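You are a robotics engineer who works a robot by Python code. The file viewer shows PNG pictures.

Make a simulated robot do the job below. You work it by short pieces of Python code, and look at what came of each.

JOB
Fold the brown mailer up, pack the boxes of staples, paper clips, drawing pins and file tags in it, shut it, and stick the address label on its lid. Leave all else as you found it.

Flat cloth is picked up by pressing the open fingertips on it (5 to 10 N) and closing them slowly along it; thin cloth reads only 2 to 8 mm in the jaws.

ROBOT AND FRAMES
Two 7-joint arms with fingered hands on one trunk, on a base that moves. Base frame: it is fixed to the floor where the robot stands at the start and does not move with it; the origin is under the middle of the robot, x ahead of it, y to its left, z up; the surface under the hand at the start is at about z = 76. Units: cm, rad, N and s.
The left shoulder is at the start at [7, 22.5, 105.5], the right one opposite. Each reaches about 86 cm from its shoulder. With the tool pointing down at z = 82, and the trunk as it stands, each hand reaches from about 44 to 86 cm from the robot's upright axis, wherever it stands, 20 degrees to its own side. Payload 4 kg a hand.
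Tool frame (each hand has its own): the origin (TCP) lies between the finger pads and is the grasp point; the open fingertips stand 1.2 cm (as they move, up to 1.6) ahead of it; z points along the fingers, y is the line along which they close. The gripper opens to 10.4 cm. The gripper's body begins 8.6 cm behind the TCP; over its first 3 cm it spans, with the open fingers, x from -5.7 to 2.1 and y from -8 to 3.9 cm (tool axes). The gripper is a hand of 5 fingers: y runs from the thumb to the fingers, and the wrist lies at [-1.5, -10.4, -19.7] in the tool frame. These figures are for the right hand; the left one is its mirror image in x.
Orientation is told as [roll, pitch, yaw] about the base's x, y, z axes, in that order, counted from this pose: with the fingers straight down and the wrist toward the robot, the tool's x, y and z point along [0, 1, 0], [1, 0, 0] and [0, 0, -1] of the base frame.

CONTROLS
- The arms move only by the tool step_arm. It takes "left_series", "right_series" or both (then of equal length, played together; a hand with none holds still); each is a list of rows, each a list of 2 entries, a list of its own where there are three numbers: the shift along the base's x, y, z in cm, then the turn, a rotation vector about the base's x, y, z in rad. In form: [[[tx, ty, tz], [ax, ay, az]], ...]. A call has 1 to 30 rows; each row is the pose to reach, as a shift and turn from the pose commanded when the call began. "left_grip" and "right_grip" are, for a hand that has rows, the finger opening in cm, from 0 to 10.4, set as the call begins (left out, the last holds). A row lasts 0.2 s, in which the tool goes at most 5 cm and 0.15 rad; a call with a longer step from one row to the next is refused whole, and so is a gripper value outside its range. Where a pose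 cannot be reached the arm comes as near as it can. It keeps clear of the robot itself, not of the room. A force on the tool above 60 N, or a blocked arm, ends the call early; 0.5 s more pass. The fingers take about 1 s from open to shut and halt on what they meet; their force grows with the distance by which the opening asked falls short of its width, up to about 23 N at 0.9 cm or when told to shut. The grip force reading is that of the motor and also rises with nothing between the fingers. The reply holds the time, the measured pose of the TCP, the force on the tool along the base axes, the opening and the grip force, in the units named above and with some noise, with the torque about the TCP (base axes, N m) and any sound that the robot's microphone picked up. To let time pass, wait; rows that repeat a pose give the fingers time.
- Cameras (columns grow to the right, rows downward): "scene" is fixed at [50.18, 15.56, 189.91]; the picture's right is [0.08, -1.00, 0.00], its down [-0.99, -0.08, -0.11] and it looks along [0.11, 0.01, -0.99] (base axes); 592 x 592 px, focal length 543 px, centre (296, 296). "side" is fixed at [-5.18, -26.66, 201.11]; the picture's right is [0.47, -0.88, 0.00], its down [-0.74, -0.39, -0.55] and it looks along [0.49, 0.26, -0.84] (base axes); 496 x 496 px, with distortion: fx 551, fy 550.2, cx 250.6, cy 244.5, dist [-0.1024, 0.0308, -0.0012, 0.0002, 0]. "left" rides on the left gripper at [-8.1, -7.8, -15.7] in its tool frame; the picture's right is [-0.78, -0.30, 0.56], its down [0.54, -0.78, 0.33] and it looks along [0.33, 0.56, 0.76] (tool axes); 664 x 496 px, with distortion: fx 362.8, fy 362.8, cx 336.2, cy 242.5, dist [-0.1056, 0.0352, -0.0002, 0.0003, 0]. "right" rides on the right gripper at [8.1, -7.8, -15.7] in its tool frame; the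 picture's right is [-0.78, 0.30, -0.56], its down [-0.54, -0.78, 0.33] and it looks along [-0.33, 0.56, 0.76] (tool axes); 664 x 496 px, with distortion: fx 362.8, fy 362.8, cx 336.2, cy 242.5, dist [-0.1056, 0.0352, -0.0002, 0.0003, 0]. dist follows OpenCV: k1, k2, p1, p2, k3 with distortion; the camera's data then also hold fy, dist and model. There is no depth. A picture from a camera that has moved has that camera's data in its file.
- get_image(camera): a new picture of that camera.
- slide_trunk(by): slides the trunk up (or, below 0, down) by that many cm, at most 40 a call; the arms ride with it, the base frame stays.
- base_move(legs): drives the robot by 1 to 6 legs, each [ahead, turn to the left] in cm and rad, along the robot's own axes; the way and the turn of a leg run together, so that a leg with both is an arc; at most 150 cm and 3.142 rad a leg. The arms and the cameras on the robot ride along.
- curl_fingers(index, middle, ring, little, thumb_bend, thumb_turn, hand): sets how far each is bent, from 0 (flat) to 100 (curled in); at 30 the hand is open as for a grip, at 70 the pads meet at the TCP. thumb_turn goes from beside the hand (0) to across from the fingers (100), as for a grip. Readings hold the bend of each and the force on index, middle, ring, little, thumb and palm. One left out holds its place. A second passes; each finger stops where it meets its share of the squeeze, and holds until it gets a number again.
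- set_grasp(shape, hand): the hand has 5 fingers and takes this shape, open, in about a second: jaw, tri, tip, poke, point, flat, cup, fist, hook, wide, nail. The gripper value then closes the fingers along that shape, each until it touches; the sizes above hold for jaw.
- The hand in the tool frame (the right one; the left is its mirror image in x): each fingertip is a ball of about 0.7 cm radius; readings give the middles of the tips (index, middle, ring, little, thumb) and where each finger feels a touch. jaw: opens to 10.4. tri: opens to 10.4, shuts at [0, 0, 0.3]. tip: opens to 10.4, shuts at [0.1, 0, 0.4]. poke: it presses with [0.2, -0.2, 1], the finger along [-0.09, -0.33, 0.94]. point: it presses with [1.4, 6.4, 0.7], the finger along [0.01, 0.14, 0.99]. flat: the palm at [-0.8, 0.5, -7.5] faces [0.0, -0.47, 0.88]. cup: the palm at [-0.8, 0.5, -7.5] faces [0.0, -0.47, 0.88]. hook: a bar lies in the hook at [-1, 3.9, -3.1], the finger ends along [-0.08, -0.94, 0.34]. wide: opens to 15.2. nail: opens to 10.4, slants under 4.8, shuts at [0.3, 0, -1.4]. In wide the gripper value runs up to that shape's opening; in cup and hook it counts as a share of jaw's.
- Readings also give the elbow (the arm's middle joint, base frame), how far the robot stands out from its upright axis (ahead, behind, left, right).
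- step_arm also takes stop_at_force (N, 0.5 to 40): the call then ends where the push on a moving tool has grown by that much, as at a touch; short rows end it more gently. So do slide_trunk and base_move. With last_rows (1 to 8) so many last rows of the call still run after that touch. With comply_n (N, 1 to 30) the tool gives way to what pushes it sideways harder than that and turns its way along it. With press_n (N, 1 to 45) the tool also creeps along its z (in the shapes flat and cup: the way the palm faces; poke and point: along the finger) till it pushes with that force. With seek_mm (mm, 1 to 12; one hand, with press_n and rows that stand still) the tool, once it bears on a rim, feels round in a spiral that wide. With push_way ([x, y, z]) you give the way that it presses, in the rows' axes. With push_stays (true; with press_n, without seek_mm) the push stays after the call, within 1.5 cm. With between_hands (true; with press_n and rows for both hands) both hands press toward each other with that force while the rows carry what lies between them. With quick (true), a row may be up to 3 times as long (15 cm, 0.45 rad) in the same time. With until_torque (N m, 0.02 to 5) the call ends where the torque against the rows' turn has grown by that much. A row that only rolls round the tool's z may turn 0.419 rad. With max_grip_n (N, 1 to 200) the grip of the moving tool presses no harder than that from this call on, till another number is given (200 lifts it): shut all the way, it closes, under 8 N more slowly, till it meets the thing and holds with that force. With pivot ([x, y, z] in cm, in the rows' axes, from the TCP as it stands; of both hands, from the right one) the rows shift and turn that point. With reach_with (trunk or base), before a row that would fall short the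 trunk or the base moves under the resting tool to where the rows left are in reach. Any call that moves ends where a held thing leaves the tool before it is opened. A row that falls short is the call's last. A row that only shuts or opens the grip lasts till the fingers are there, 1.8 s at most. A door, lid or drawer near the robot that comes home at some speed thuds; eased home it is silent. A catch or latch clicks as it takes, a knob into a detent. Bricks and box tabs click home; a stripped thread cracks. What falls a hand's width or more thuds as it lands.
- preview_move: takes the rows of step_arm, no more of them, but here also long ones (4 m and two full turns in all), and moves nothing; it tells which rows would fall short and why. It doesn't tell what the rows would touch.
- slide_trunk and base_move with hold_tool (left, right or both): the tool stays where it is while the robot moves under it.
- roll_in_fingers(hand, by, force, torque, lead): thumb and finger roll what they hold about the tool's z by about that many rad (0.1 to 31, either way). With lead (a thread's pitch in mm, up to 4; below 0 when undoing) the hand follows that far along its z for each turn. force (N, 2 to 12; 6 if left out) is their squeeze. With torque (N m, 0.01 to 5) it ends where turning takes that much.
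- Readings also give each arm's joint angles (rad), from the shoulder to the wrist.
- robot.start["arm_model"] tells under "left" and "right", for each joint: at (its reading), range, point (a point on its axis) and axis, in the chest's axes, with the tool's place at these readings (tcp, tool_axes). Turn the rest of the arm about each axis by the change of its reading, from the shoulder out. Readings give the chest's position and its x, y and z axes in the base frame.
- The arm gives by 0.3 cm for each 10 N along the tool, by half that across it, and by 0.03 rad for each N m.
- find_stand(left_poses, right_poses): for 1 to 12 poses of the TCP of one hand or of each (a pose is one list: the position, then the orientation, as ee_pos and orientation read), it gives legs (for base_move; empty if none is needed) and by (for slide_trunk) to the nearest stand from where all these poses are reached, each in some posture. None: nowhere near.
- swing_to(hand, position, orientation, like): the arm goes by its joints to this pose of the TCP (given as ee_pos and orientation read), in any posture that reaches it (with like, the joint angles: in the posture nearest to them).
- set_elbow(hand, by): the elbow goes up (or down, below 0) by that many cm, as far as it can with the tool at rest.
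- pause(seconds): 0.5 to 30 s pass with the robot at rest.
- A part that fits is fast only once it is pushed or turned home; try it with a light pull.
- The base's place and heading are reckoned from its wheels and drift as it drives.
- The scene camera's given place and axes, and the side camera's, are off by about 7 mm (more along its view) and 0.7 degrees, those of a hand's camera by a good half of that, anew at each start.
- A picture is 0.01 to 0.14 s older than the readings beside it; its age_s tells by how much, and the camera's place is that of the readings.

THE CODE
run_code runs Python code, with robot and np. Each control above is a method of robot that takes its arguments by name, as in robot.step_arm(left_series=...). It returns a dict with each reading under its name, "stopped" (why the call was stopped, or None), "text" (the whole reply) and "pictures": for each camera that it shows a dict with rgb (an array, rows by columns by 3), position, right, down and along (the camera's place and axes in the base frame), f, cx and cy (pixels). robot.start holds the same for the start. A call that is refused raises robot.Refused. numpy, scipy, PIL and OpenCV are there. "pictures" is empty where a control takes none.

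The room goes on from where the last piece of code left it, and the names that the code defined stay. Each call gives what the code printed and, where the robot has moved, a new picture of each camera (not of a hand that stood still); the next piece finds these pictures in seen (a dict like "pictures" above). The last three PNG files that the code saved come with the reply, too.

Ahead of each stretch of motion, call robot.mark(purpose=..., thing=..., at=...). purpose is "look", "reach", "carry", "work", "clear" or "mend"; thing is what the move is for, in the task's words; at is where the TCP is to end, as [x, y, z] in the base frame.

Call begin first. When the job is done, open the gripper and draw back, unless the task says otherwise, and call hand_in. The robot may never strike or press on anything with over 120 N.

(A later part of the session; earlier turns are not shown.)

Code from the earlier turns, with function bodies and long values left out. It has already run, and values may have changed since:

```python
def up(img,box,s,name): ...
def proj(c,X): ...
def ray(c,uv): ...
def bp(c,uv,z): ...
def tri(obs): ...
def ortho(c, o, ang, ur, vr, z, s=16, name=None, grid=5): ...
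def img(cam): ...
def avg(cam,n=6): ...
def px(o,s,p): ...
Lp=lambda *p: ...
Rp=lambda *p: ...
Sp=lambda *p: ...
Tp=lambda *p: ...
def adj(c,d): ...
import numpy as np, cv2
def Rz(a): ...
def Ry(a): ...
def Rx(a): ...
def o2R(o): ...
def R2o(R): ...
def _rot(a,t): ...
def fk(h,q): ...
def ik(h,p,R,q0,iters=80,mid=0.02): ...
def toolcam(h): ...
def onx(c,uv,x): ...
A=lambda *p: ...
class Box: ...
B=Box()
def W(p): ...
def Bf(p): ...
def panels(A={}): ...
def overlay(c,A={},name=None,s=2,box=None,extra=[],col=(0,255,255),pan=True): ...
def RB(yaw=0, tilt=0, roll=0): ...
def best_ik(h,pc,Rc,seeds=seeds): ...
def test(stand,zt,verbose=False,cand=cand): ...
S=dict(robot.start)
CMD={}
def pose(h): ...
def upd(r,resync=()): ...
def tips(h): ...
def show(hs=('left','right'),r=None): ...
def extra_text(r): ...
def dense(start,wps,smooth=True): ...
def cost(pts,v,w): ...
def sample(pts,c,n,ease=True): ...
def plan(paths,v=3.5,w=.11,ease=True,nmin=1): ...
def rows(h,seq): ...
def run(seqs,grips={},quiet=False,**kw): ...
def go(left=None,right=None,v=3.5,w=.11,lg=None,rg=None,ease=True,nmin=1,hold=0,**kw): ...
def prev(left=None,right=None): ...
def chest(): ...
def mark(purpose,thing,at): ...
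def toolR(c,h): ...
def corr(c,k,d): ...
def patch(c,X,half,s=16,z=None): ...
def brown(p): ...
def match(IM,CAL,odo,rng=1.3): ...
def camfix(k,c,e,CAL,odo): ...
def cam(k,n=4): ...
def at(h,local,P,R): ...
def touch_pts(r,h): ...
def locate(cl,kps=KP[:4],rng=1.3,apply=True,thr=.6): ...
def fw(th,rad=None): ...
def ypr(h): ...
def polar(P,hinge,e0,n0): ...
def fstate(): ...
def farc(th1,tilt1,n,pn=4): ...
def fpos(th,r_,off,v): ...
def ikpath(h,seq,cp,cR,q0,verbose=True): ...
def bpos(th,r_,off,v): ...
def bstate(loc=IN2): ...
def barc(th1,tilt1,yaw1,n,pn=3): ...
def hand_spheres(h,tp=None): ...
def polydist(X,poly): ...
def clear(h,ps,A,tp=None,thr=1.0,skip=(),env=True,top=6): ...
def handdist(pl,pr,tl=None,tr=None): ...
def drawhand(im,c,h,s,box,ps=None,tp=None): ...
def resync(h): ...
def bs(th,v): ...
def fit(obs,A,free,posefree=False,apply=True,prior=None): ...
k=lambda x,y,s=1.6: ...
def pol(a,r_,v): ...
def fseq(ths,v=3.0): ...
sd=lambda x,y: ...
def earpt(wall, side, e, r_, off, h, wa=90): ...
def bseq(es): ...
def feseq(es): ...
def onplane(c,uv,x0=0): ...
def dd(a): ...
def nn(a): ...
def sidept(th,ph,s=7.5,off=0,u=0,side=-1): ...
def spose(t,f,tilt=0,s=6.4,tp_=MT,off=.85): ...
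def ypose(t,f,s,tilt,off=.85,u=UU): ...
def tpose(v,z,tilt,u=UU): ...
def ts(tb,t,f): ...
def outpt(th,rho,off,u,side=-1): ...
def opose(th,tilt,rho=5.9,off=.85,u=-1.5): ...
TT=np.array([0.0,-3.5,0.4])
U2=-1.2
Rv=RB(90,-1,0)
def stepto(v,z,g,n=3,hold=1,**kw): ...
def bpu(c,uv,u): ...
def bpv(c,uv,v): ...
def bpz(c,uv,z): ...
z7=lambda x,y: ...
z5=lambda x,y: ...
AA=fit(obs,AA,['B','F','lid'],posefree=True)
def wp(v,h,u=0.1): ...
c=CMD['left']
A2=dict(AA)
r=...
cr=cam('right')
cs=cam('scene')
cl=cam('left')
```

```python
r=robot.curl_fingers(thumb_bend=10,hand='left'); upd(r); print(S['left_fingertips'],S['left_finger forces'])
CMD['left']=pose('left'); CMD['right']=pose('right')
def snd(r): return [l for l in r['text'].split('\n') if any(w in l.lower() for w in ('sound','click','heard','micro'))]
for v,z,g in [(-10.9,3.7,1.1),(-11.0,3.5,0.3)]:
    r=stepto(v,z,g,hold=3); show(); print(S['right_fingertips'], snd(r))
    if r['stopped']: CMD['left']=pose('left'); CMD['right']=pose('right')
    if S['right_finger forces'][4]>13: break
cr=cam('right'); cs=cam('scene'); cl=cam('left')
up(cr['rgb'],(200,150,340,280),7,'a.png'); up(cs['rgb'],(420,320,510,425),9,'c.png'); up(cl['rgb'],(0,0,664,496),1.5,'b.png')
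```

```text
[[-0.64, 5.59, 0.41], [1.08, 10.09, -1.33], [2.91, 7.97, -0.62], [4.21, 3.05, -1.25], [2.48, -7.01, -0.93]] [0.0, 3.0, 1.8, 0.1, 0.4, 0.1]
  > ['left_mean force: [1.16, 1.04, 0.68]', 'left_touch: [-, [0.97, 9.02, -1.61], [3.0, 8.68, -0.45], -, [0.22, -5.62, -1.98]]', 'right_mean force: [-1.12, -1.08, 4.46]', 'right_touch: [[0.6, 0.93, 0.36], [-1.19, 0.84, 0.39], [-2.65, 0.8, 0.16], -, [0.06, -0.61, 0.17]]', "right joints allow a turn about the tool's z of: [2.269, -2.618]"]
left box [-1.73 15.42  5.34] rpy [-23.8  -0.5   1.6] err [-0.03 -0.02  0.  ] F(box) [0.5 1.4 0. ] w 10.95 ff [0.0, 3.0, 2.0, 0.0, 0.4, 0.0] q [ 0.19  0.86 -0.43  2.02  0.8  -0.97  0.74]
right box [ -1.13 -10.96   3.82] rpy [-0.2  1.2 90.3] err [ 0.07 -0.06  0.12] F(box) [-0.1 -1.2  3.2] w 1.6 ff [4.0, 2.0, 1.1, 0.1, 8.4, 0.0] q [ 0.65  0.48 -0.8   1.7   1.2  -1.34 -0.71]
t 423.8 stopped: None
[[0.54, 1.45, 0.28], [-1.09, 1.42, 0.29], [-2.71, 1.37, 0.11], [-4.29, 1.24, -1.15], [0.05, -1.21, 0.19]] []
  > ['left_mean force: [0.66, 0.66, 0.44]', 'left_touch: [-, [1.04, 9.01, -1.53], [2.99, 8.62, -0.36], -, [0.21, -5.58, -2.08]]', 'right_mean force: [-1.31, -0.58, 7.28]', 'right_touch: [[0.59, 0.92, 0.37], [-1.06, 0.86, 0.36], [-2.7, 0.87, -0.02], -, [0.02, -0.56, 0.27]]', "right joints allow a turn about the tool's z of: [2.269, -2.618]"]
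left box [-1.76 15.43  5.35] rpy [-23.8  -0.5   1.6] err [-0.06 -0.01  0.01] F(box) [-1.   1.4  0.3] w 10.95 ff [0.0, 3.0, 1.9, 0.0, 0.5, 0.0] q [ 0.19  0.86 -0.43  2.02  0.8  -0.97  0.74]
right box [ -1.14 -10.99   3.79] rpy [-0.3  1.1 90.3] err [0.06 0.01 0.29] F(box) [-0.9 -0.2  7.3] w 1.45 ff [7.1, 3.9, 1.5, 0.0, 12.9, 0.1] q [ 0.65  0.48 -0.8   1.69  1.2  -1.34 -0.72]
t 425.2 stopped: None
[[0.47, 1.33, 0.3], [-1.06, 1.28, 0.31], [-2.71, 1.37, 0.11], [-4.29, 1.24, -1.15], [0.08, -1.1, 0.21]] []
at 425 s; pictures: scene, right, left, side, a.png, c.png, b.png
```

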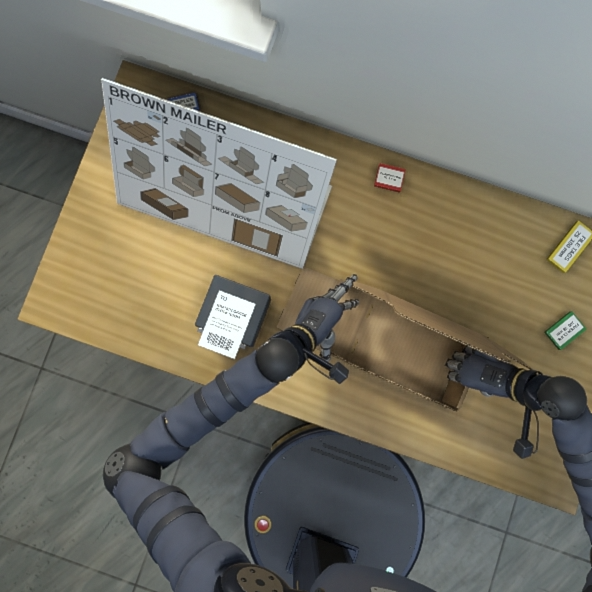

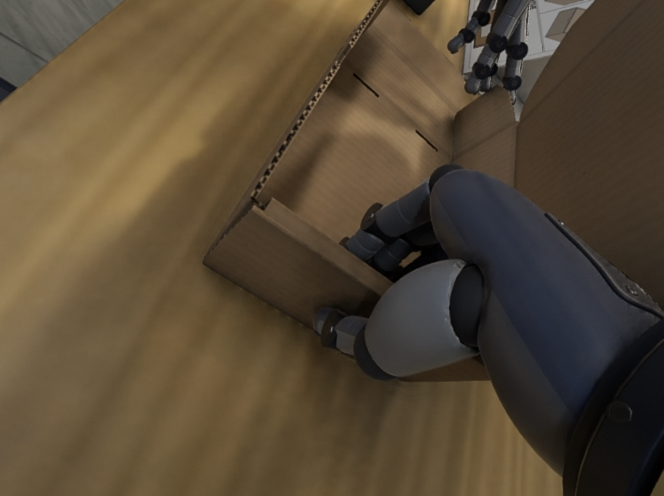

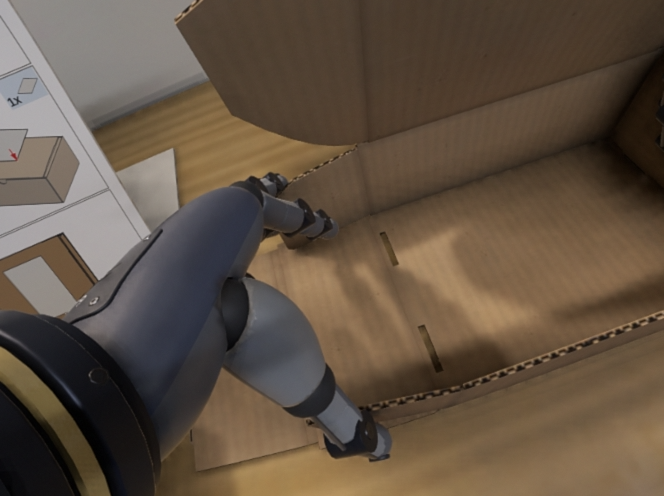

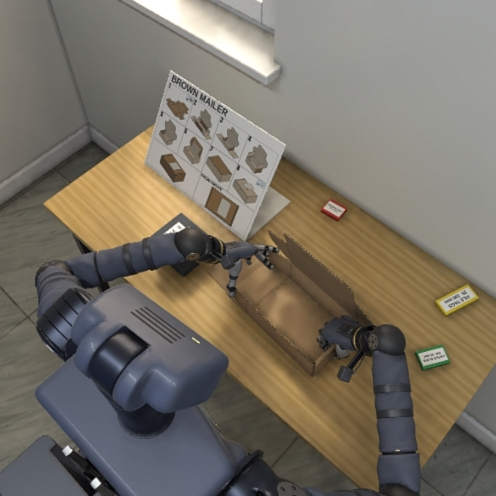

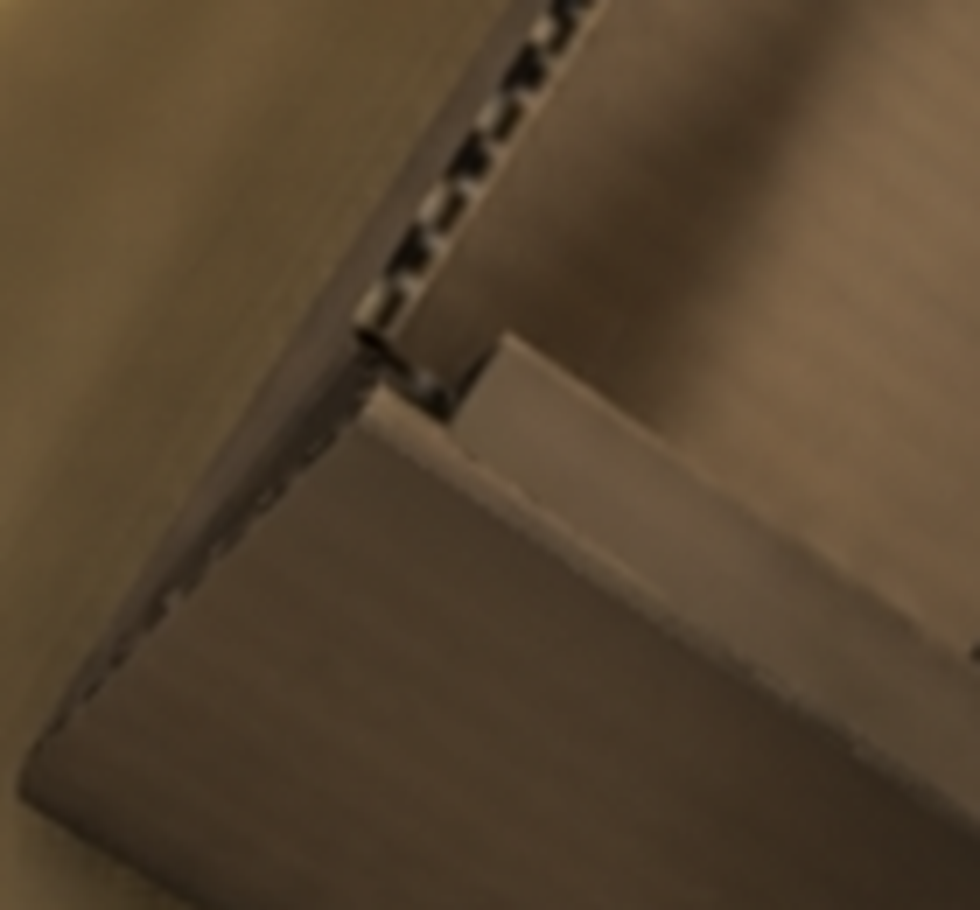

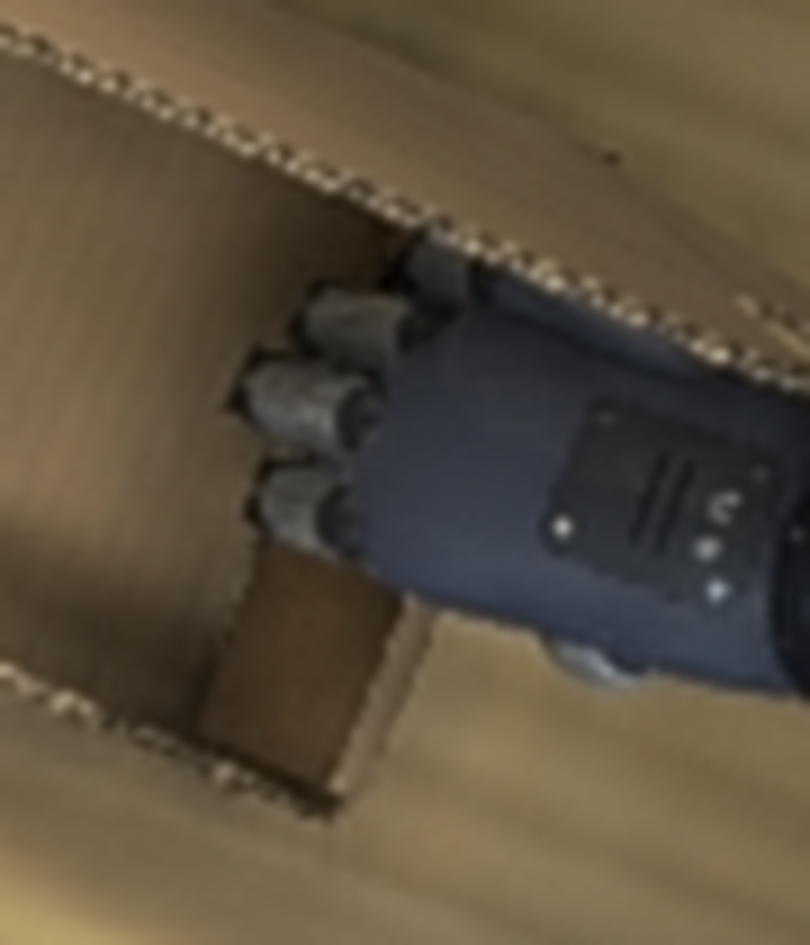

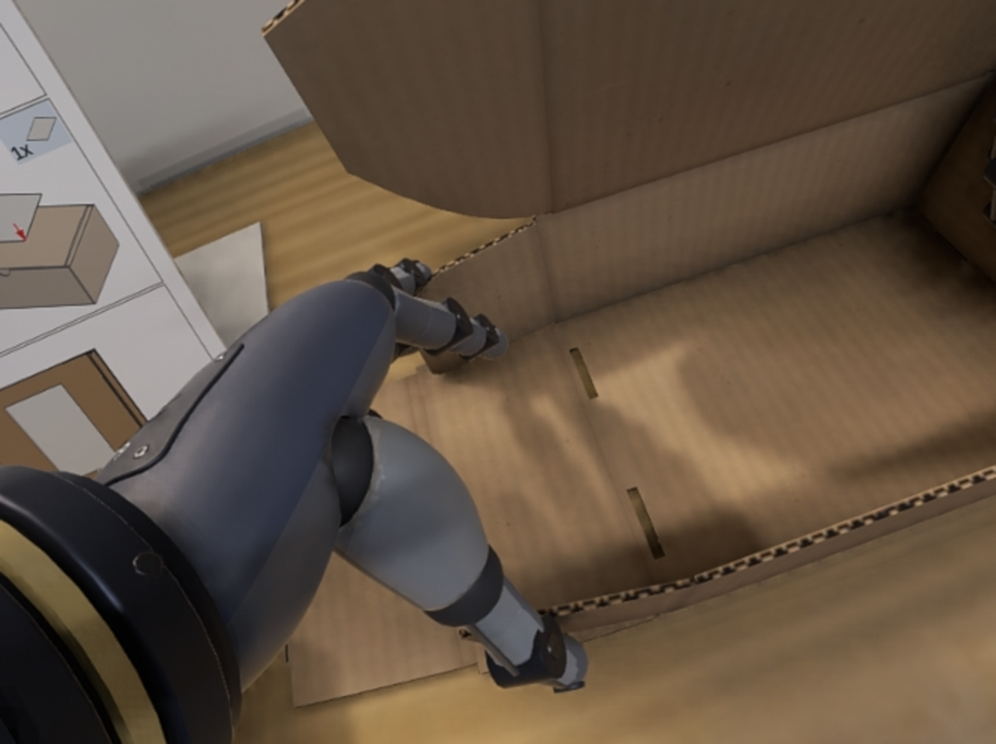

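```python
c=CMD['right']; tgt=W([U2,-11.05,3.85])
r=run({'right':[(c[0]+(tgt-c[0])*f,Rv) for f in [.5,1,1,1,1,1,1]]},{'right':0.0},max_grip_n=23)
show(); print(S['right_fingertips'], snd(r))
cr=cam('right'); cs=cam('scene'); cl=cam('left')
up(cr['rgb'],(200,150,340,280),7,'a.png'); up(cs['rgb'],(420,320,510,425),9,'c.png')
```

```text
> ['left_mean force: [0.36, 0.39, 0.97]', 'left_touch: [-, [1.01, 8.96, -1.57], [2.93, 8.58, -0.38], -, [0.16, -5.62, -2.02]]', 'right_mean force: [0.45, 0.32, 1.27]', 'right_touch: [[0.66, 0.87, 0.4], [-1.05, 0.82, 0.42], [-2.69, 0.78, 0.12], -, [0.02, -0.49, 0.19]]', "right joints allow a turn about the tool's z of: [2.269, -2.618]"]
left box [-1.71 15.41  5.34] rpy [-23.8  -0.5   1.5] err [-0.01 -0.03  0.  ] F(box) [-0.8 -0.9  0.5] w 10.95 ff [0.0, 2.9, 1.9, 0.1, 0.6, 0.0] q [ 0.19  0.86 -0.43  2.02  0.8  -0.97  0.73]
right box [ -1.1  -10.95   3.88] rpy [-0.2  1.2 90.3] err [0.1  0.1  0.03] F(box) [0.2 0.1 2.1] w 1.25 ff [11.1, 5.4, 2.9, 0.1, 18.4, 0.0] q [ 0.65  0.49 -0.8   1.7   1.2  -1.34 -0.72]
t 426.7 stopped: None
[[0.74, 1.21, 0.35], [-0.93, 1.28, 0.34], [-2.71, 1.37, 0.11], [-4.29, 1.24, -1.15], [-0.02, -0.99, 0.19]] []
at 427 s; pictures: scene, side, a.png, c.png
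```

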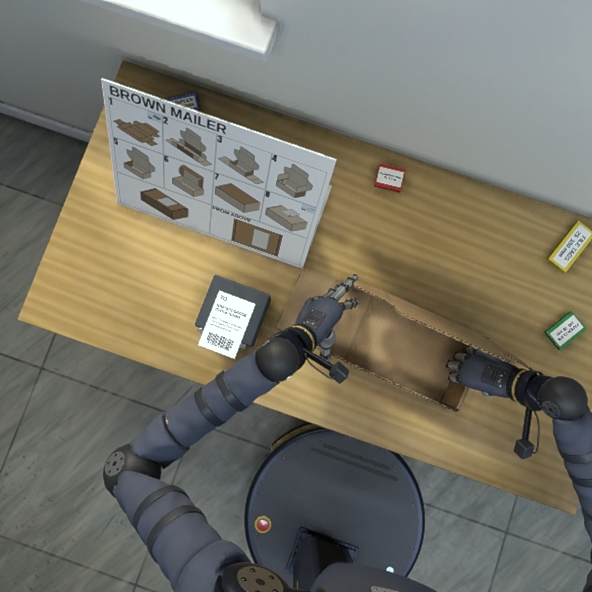

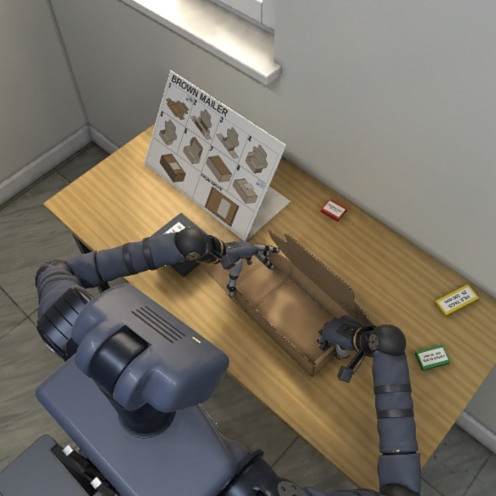

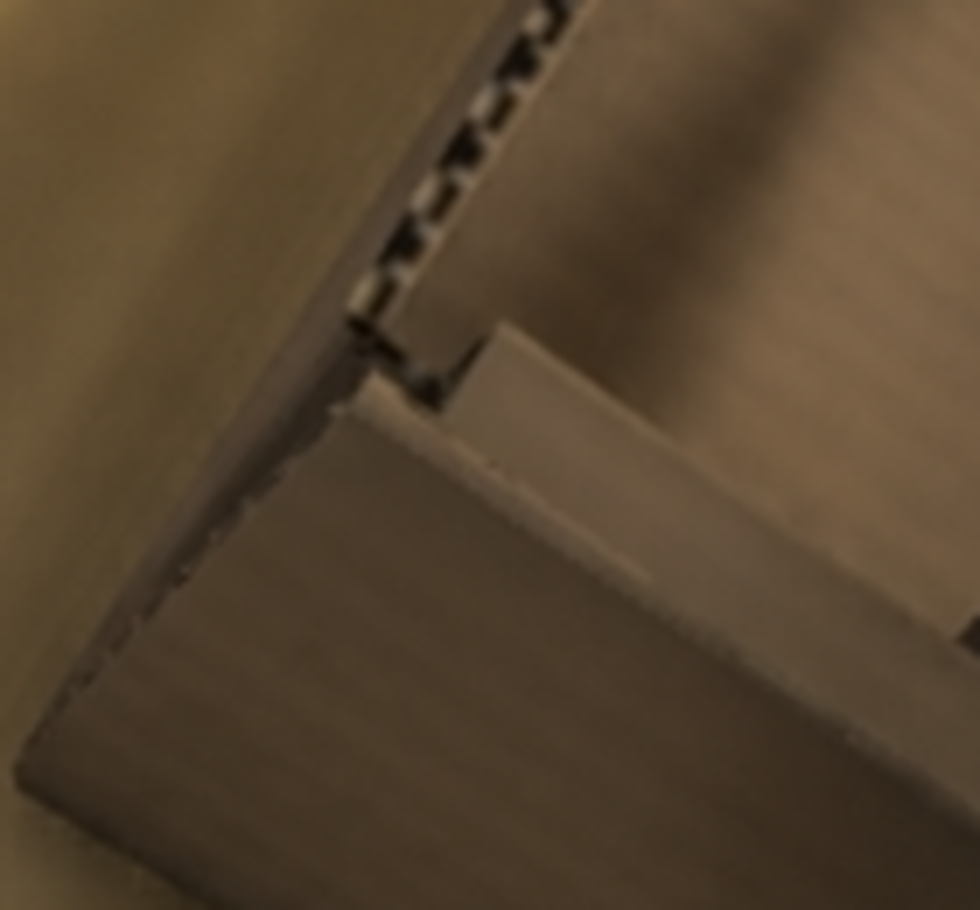

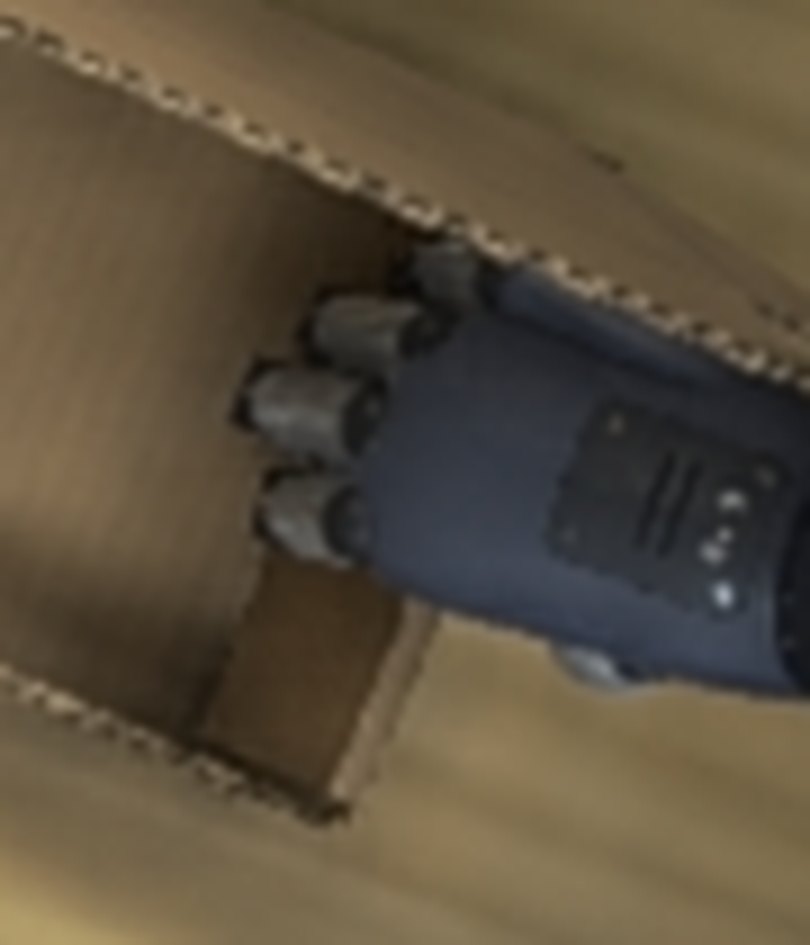

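```python
import inspect
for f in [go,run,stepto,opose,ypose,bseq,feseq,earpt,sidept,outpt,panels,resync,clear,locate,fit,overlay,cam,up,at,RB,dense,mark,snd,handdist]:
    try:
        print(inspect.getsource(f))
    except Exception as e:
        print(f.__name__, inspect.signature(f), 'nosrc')
show()
```

```text
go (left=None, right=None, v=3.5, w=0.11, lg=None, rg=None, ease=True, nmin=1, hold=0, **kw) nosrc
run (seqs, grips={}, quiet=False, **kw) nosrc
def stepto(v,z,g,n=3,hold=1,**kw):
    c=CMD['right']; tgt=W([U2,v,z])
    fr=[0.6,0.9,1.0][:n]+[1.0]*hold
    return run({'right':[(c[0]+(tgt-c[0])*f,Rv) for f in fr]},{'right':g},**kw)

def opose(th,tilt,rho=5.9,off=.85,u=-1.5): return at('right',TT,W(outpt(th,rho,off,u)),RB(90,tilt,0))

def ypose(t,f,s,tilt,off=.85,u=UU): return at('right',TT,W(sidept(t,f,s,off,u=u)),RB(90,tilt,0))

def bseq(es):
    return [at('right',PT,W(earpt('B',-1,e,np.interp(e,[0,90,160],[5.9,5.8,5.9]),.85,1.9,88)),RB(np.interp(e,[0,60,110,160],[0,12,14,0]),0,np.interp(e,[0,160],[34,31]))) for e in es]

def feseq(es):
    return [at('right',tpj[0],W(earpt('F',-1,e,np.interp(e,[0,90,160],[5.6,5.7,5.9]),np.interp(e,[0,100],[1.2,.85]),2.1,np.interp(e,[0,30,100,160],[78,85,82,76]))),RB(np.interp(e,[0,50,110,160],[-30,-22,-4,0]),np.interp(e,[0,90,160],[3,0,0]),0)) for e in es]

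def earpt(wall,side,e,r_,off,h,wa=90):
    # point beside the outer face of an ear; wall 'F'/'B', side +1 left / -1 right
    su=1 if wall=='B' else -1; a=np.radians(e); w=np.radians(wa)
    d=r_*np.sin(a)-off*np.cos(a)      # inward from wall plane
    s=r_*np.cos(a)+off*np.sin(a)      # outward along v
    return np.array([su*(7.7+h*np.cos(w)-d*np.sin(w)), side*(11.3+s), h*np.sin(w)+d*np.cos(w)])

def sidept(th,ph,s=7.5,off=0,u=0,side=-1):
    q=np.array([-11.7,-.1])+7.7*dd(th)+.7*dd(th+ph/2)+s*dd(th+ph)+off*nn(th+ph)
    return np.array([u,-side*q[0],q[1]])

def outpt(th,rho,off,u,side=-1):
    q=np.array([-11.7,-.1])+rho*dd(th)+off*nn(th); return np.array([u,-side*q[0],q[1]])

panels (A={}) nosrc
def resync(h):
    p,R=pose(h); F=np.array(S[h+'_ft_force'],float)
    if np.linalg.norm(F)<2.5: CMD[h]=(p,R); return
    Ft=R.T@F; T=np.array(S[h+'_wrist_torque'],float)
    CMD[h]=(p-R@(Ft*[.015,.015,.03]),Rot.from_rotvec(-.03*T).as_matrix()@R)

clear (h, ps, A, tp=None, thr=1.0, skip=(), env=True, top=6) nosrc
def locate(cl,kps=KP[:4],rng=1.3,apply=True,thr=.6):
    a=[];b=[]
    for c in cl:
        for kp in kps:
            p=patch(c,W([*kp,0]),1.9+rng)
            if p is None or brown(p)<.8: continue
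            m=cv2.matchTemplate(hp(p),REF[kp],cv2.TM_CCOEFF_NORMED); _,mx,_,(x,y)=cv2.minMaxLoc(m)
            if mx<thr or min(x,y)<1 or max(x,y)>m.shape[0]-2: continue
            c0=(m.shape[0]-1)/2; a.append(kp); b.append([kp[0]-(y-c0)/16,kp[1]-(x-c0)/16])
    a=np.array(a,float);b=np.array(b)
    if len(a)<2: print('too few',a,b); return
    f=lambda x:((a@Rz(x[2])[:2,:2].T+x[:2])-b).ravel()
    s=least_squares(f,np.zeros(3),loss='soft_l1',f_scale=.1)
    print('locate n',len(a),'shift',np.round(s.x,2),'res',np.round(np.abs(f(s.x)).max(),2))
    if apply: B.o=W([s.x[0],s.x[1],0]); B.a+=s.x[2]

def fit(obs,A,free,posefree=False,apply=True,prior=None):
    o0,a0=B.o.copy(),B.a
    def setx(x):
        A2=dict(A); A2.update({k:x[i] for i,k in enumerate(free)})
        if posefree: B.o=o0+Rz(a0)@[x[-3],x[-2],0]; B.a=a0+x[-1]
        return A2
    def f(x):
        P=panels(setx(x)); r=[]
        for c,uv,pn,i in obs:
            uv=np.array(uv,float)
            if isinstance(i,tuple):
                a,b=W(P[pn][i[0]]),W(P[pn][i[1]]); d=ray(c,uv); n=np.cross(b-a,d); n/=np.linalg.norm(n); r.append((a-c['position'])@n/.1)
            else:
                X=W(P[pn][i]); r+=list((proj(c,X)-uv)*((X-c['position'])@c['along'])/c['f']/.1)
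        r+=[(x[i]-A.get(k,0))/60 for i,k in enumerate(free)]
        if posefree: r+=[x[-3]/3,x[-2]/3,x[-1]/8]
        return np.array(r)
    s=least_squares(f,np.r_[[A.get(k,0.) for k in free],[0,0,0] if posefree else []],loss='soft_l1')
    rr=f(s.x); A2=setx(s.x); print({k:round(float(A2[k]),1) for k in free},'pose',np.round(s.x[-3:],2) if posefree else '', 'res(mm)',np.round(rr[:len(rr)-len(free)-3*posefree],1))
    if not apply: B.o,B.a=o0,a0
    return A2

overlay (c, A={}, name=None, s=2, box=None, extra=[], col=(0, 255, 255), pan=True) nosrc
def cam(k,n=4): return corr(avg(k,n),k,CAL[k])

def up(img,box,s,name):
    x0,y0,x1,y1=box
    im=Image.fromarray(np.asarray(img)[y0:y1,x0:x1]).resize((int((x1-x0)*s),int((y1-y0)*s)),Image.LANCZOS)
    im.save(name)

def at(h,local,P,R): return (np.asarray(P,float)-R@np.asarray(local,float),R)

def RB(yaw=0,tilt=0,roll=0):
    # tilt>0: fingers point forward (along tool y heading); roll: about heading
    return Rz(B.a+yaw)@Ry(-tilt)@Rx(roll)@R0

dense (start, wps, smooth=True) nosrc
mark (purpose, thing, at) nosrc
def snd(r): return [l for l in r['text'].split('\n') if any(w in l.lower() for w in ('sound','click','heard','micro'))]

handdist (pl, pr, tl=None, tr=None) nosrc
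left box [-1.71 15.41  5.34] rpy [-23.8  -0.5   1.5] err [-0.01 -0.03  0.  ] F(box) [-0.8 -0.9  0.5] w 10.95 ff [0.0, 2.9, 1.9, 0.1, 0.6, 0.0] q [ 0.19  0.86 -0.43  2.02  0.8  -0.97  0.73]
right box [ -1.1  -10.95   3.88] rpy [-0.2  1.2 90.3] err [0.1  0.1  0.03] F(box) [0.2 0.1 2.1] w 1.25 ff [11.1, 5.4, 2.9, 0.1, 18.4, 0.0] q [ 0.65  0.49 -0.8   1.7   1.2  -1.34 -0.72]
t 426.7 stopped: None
at 427 s; pictures: none, as the robot has not moved
```

```python
cs=cam('scene'); cr=cam('right'); cl=cam('left'); cd=cam('side')
print(B.o,B.a, U2, TT, AA)
up(cr['rgb'],(0,0,664,496),1.6,'r.png'); up(cl['rgb'],(0,0,664,496),1.6,'l.png'); up(cs['rgb'],(0,0,592,592),1.8,'s.png')
print(tips('right')); 
```

```text
[53.00235793 -9.90630608 76.28      ] -19.206300444220474 -1.2 [ 0.  -3.5  0.4] {'F': np.float64(82.98690849081702), 'B': np.float64(83.3130134178212), 'lid': np.float64(18.9406381270058), 'fR': np.float64(10.393647085352313), 'BR': np.float64(96.60945597486993), 'FR': 95, 'R': 91, 'Ri': 140}
[[ 48.0502537  -18.50315068  79.78245111]
 [ 49.6529857  -18.97745741  79.79598785]
 [ 51.36713862 -19.46387855  80.02938506]
 [ 52.82491614 -20.07217635  81.29657032]
 [ 48.05762857 -20.82687577  79.99089121]]
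at 427 s; pictures: r.png, l.png, s.png
```

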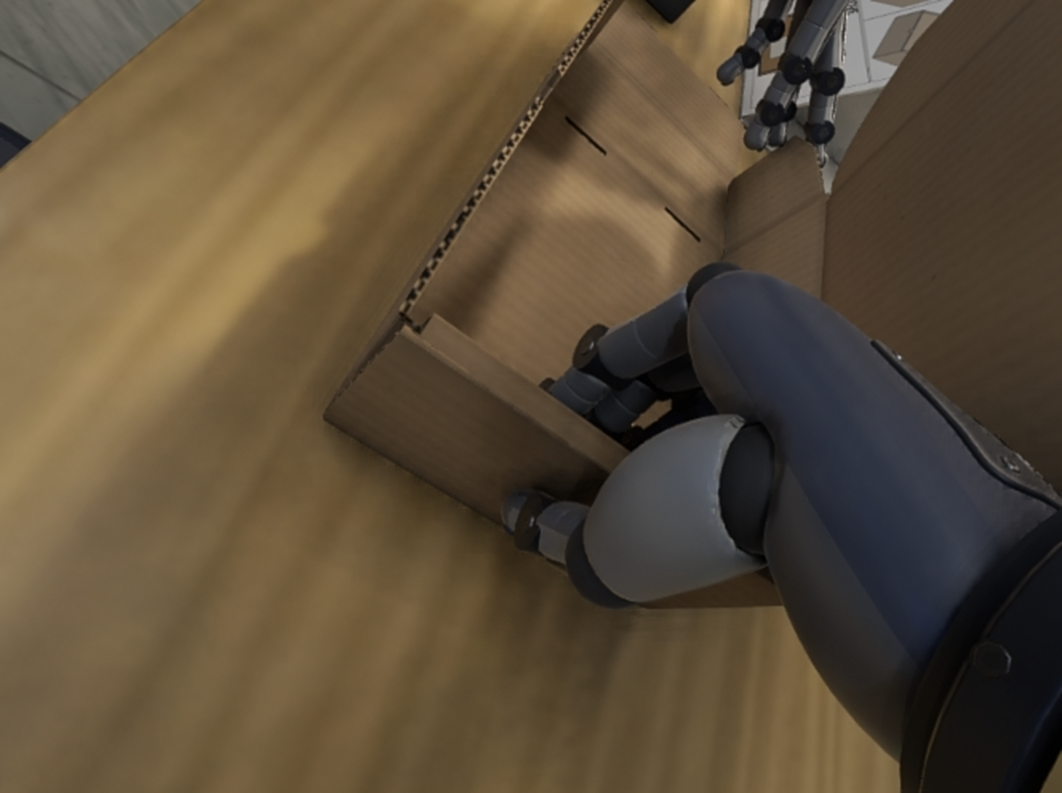

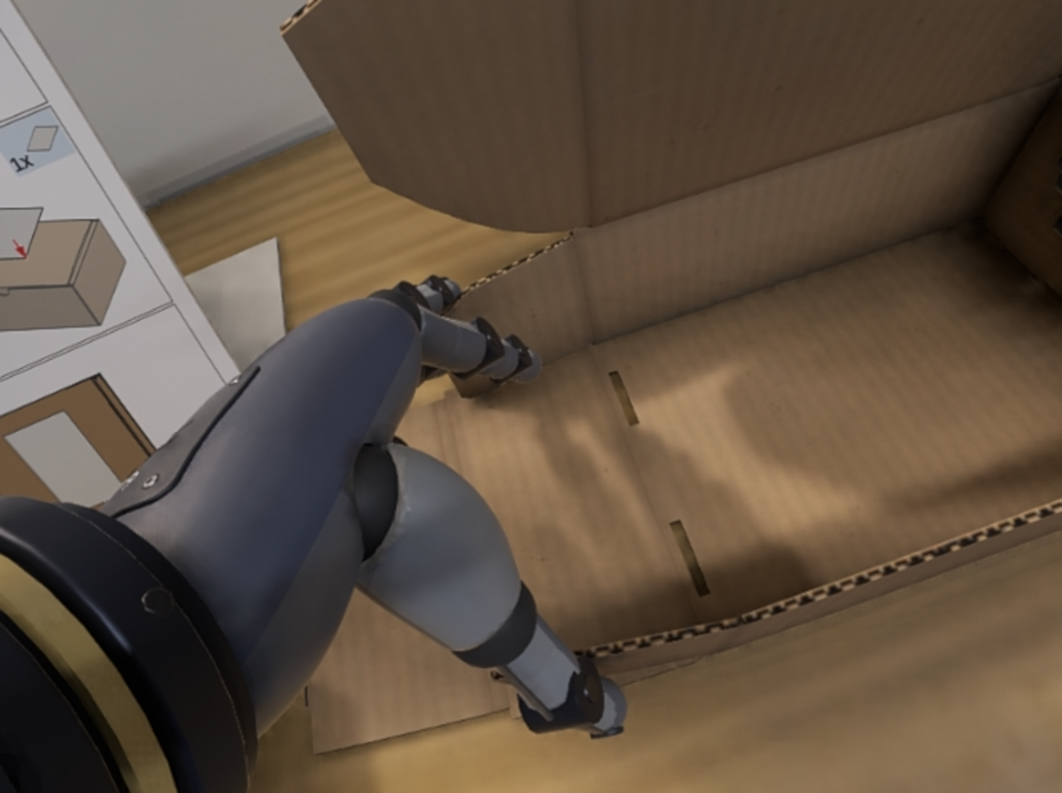

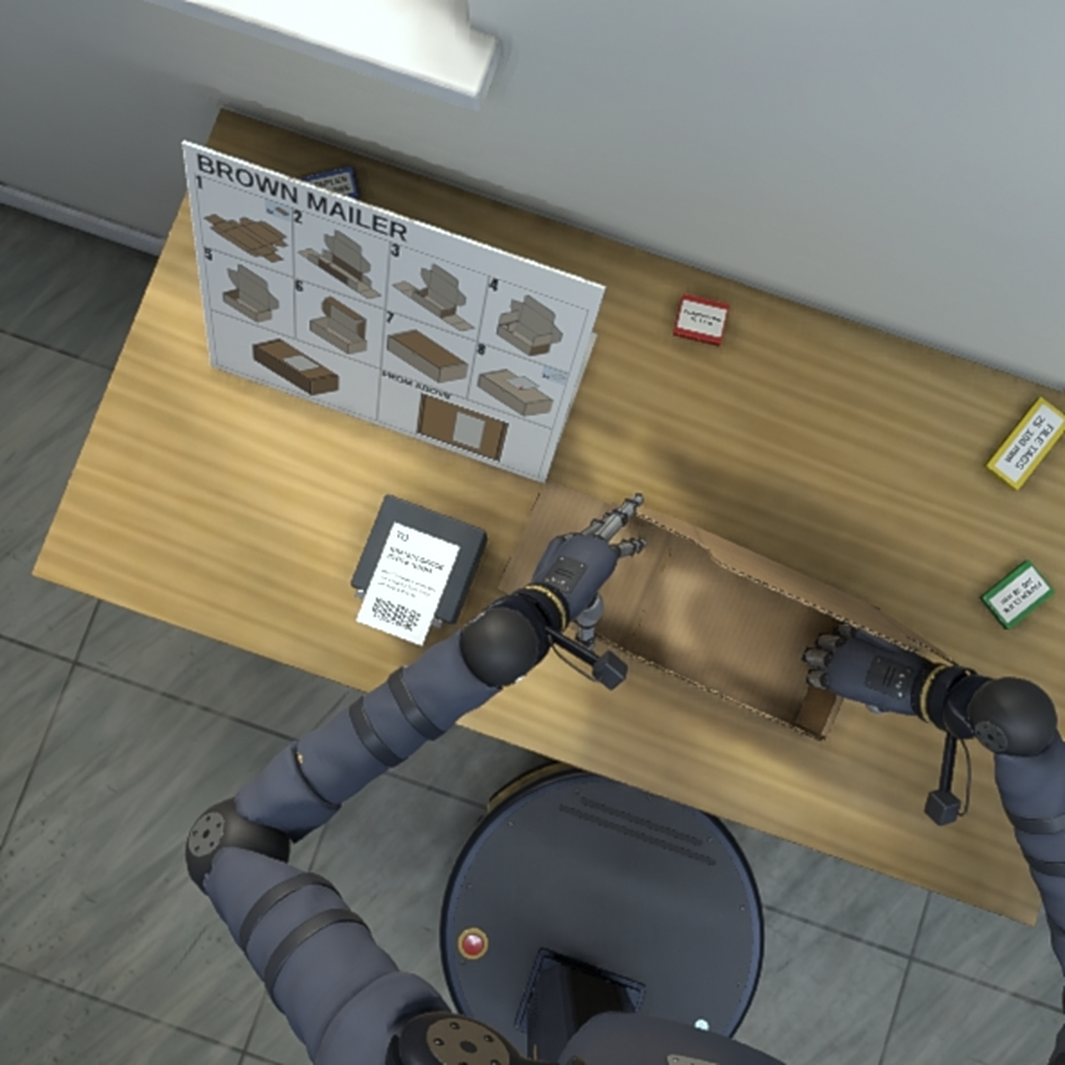

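```python
def boost(img,g=0.55):
    a=np.asarray(img).astype(float)/255; return (np.clip(a**g*1.1,0,1)*255).astype(np.uint8)
cl=cam('left',12); cs=cam('scene',12); cr=cam('right',12)
up(boost(cl['rgb'],0.45),(560,60,664,230),6,'l.png')
up(boost(cs['rgb'],0.6),(400,320,500,425),10,'s.png')
up(boost(cr['rgb'],0.7),(190,150,450,380),4.5,'r.png')
print(np.round([Bf(p) for p in tips('right')],2))
print(S['right_finger_touch'] if 'right_finger_touch' in S else [k_ for k_ in S.keys()])
```

```text
[[ -1.85  -9.75   3.5 ]
 [ -0.18  -9.67   3.52]
 [  1.6   -9.56   3.75]
 [  3.18  -9.66   5.02]
 [ -1.08 -11.94   3.71]]
['stopped', 'text', 'time_s', 'left_ee_pos', 'left_orientation', 'left_ft_force', 'left_wrist_torque', 'left_width', 'left_grip_force', 'left_shape', 'left_bend', 'left_finger forces', 'left_fingertips', 'left_joint angles', 'left_elbow', 'right_ee_pos', 'right_orientation', 'right_ft_force', 'right_wrist_torque', 'right_width', 'right_grip_force', 'right_shape', 'right_bend', 'right_finger forces', 'right_fingertips', 'right_joint angles', 'right_elbow', 'trunk travel left (down, up)', 'robot x, y, heading', 'stands out', 'chest position', 'chest axes', 'pictures', 'arm_model', "left joints allow a turn about the tool's z of", "right joints allow a turn about the tool's z of", 'left_touch', 'stopped in row 7 (left hand)', 'left_mean force', 'left_still pressing with', 'right_mean force', 'stopped in row 10 (right hand)', 'right_touch', 'stopped in row 6 (right hand)', 'stopped in row 7 (right hand)', 'right_still pressing with', 'stopped in row 8 (right hand)', 'stopped in row 4 (right hand)', 'stopped in row 3 (right hand)', 'stopped in row 4 (left hand)', 'stopped in row 3 (left hand)', 'stopped in row 2 (left hand)']
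at 427 s; pictures: l.png, s.png, r.png
```

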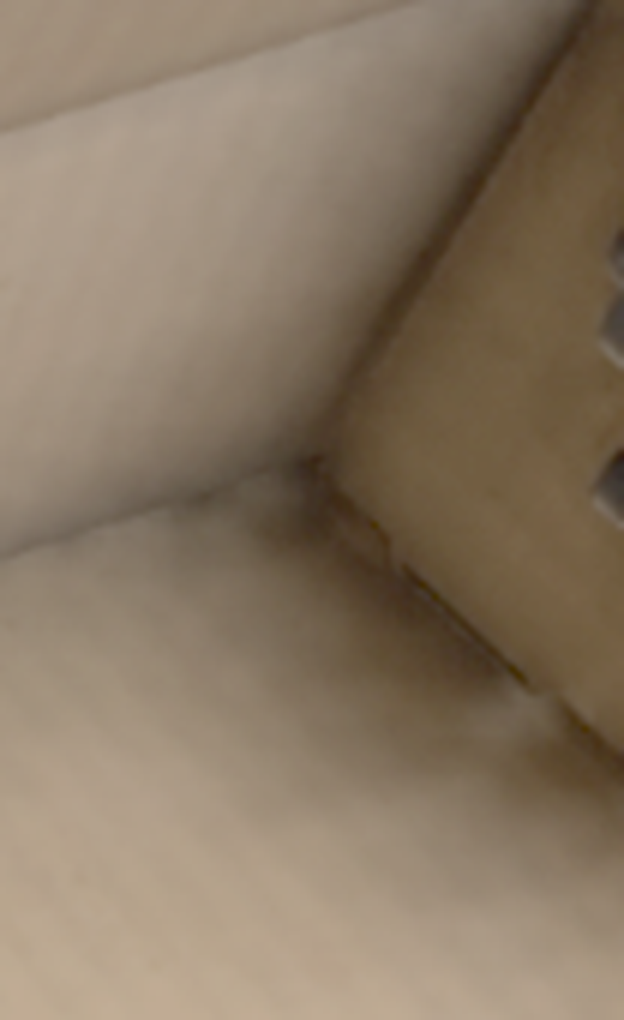

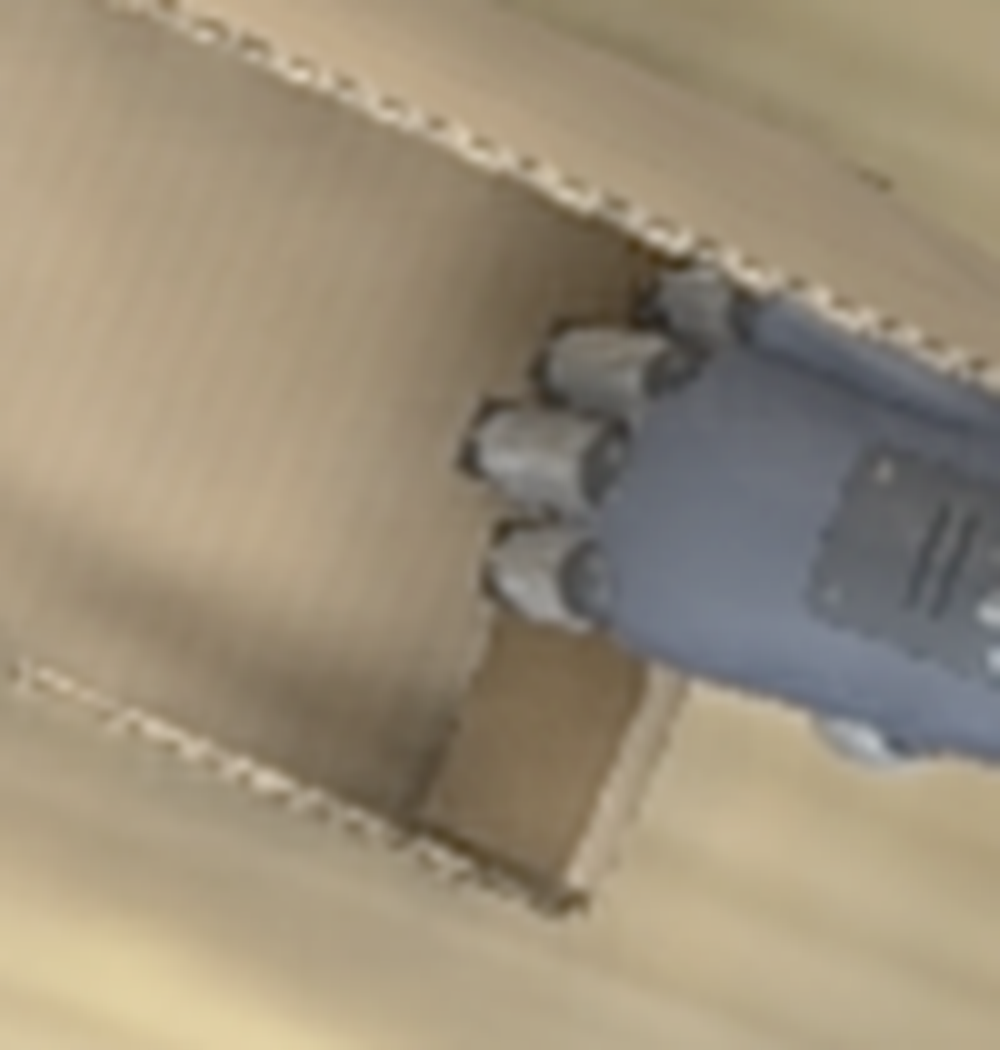

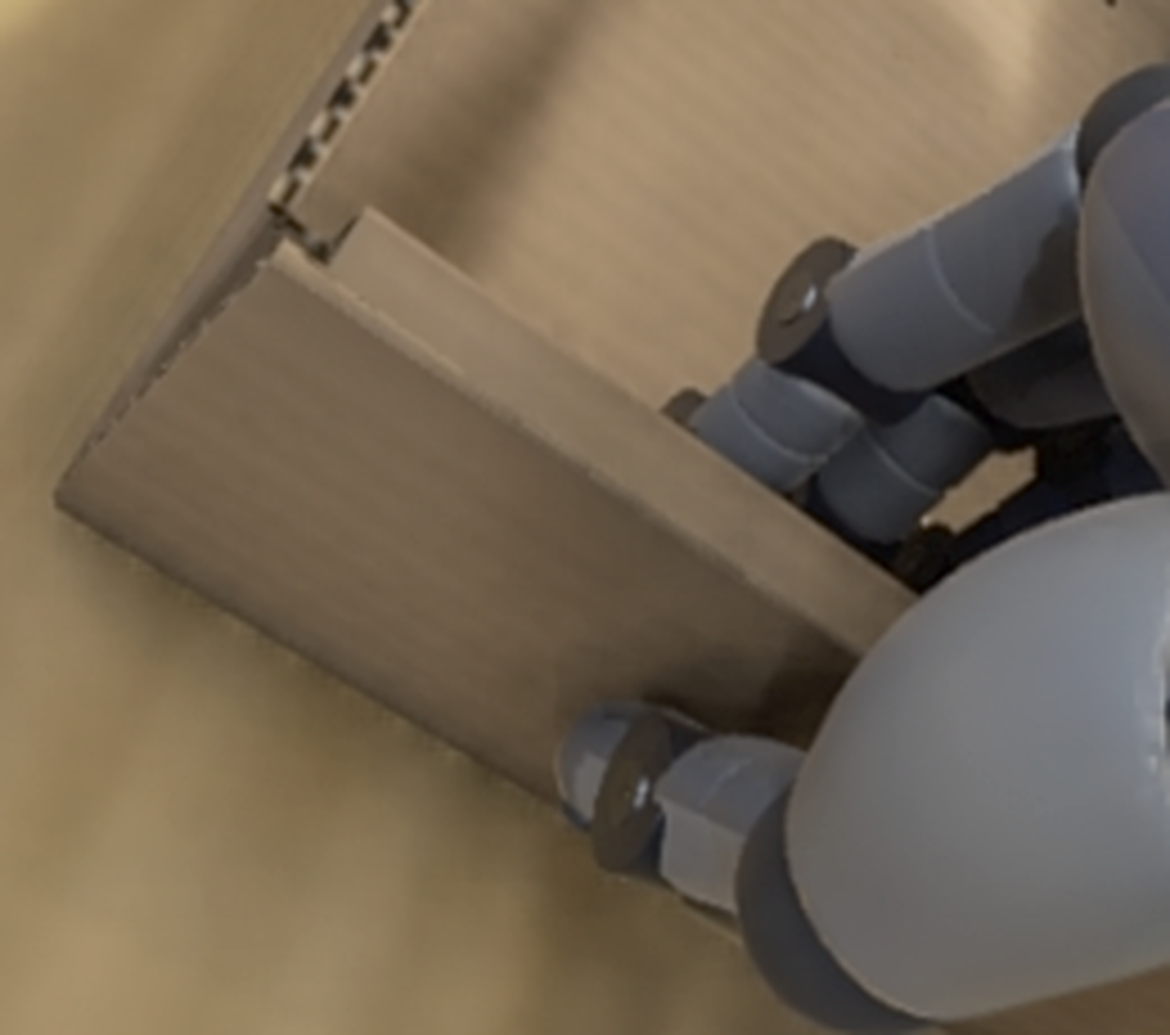

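```python
for nm,c,pts in [('L',cl,[(615,372),(633,425),(676,522),(702,595),(593,344)]),('R',cr,[(567,118),(605,155),(666,208),(699,241),(324,417)])]:
    print(nm,[np.round(bpz(c,np.array(p)/1.6,0),2) for p in pts])
z=lambda x,y:(560+x/6-.42,60+y/6-.42)
for p in [(310,460),(335,490),(390,545),(405,570),(530,685),(560,700),(620,760),(0,555),(150,510)]:
    print(p,np.round(bpz(cl,z(*p),0),2))
zs=lambda x,y:(400+x/10-.45,320+y/10-.45)
for p in [(420,820),(455,720),(490,620)]: print('scene',p,np.round(bpz(cs,zs(*p),0),2))
for p in [(565,880),(650,660),(585,905),(685,685)]: print('scene top',p,np.round(bpz(cs,zs(*p),7.7),2))
zr=lambda x,y:(190+x/4.5-.39,150+y/4.5-.39)
for p in [(365,207),(328,263),(285,242),(275,262),(915,595),(865,655)]: print('r top',p,np.round(bpz(cr,zr(*p),7.7),2))
print(Bf(cl['position']),Bf(cr['position']),Bf(cs['position']))
P=panels({'R':90,'Ri':180}); print(P['Ri'],P['R'])
```

```text
L [array([ 5.72, 11.05,  0.  ]), array([ 2.62, 11.27,  0.  ]), array([-2.36, 11.19,  0.  ]), array([-5.47, 11.37,  0.  ]), array([ 7.79, 11.51,  0.  ])]
R [array([-5.45, 11.27,  0.  ]), array([-2.41, 11.04,  0.  ]), array([ 2.64, 11.22,  0.  ]), array([ 5.68, 11.01,  0.  ]), array([ -7.81, -11.48,   0.  ])]
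(310, 460) [  7.41 -10.19   0.  ]
(335, 490) [  6.78 -10.1    0.  ]
(390, 545) [  5.61 -10.04  -0.  ]
(405, 570) [ 5.14 -9.91  0.  ]
(530, 685) [ 2.83 -9.92  0.  ]
(560, 700) [  2.48 -10.07   0.  ]
(620, 760) [  1.39 -10.02   0.  ]
(0, 555) [ 7.6  -5.37  0.  ]
(150, 510) [ 7.49 -7.68  0.  ]
scene (420, 820) [-7.29 -9.81  0.  ]
scene (455, 720) [-5.09 -9.71  0.  ]
scene (490, 620) [-2.88 -9.61  0.  ]
scene top (565, 880) [ -7.46 -10.61   7.7 ]
scene top (650, 660) [ -2.87 -10.56   7.7 ]
scene top (585, 905) [ -7.75 -11.15   7.7 ]
scene top (685, 685) [ -3.05 -11.37   7.7 ]
r top (365, 207) [ -7.47 -10.67   7.7 ]
r top (328, 263) [ -7.5  -11.37   7.7 ]
r top (285, 242) [ -7.9  -11.44   7.7 ]
r top (275, 262) [ -7.89 -11.65   7.7 ]
r top (915, 595) [ -0.79 -10.7    7.7 ]
r top (865, 655) [ -1.17 -11.62   7.7 ]
[-10.00410677  14.40165327  23.85868837] [ -9.1998235  -18.93488778  19.55245651] [-10.76880033  23.12519404 114.46252147]
[[ -7.3 -11.    7.7]
 [  7.3 -11.    7.7]
 [  7.1 -11.    0.2]
 [ -7.1 -11.    0.2]] [[ -7.7 -11.7  -0. ]
 [  7.7 -11.7   0. ]
 [  7.7 -11.7   7.7]
 [ -7.7 -11.7   7.7]]
at 427 s; pictures: none, as the robot has not moved
```

```python
mark('work','right inner wall of the mailer: press its tabs into the slots',W([-1.2,-10.9,1.8]))
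resync('right')
c=CMD['right']; print(Bf(c[0]))
tgt=W([-1.2,-10.9,1.8])
seq=[(c[0],Rv),(c[0],Rv)]+[(c[0]+(tgt-c[0])*f,Rv) for f in (.2,.45,.7,.9,1,1)]
r=run({'right':seq},{'right':1.75},stop_at_force=9)
print(snd(r)); print(S['right_touch'])
```

```text
[ -1.10291423 -10.9457589    3.88      ]
  > ['left_touch: [-, [0.93, 8.99, -1.61], [2.83, 8.61, -0.4], -, [0.24, -5.6, -2.05]]', 'right_touch: [[0.58, 0.99, 0.34], [-0.96, 1.02, 0.4], [-2.78, 0.93, 0.17], -, [0.01, -0.63, 0.14]]', "right joints allow a turn about the tool's z of: [2.443, -2.618]"]
[]
[[0.58, 0.99, 0.34], [-0.96, 1.02, 0.4], [-2.78, 0.93, 0.17], None, [0.01, -0.63, 0.14]]
at 429 s; pictures: scene, right, side
```

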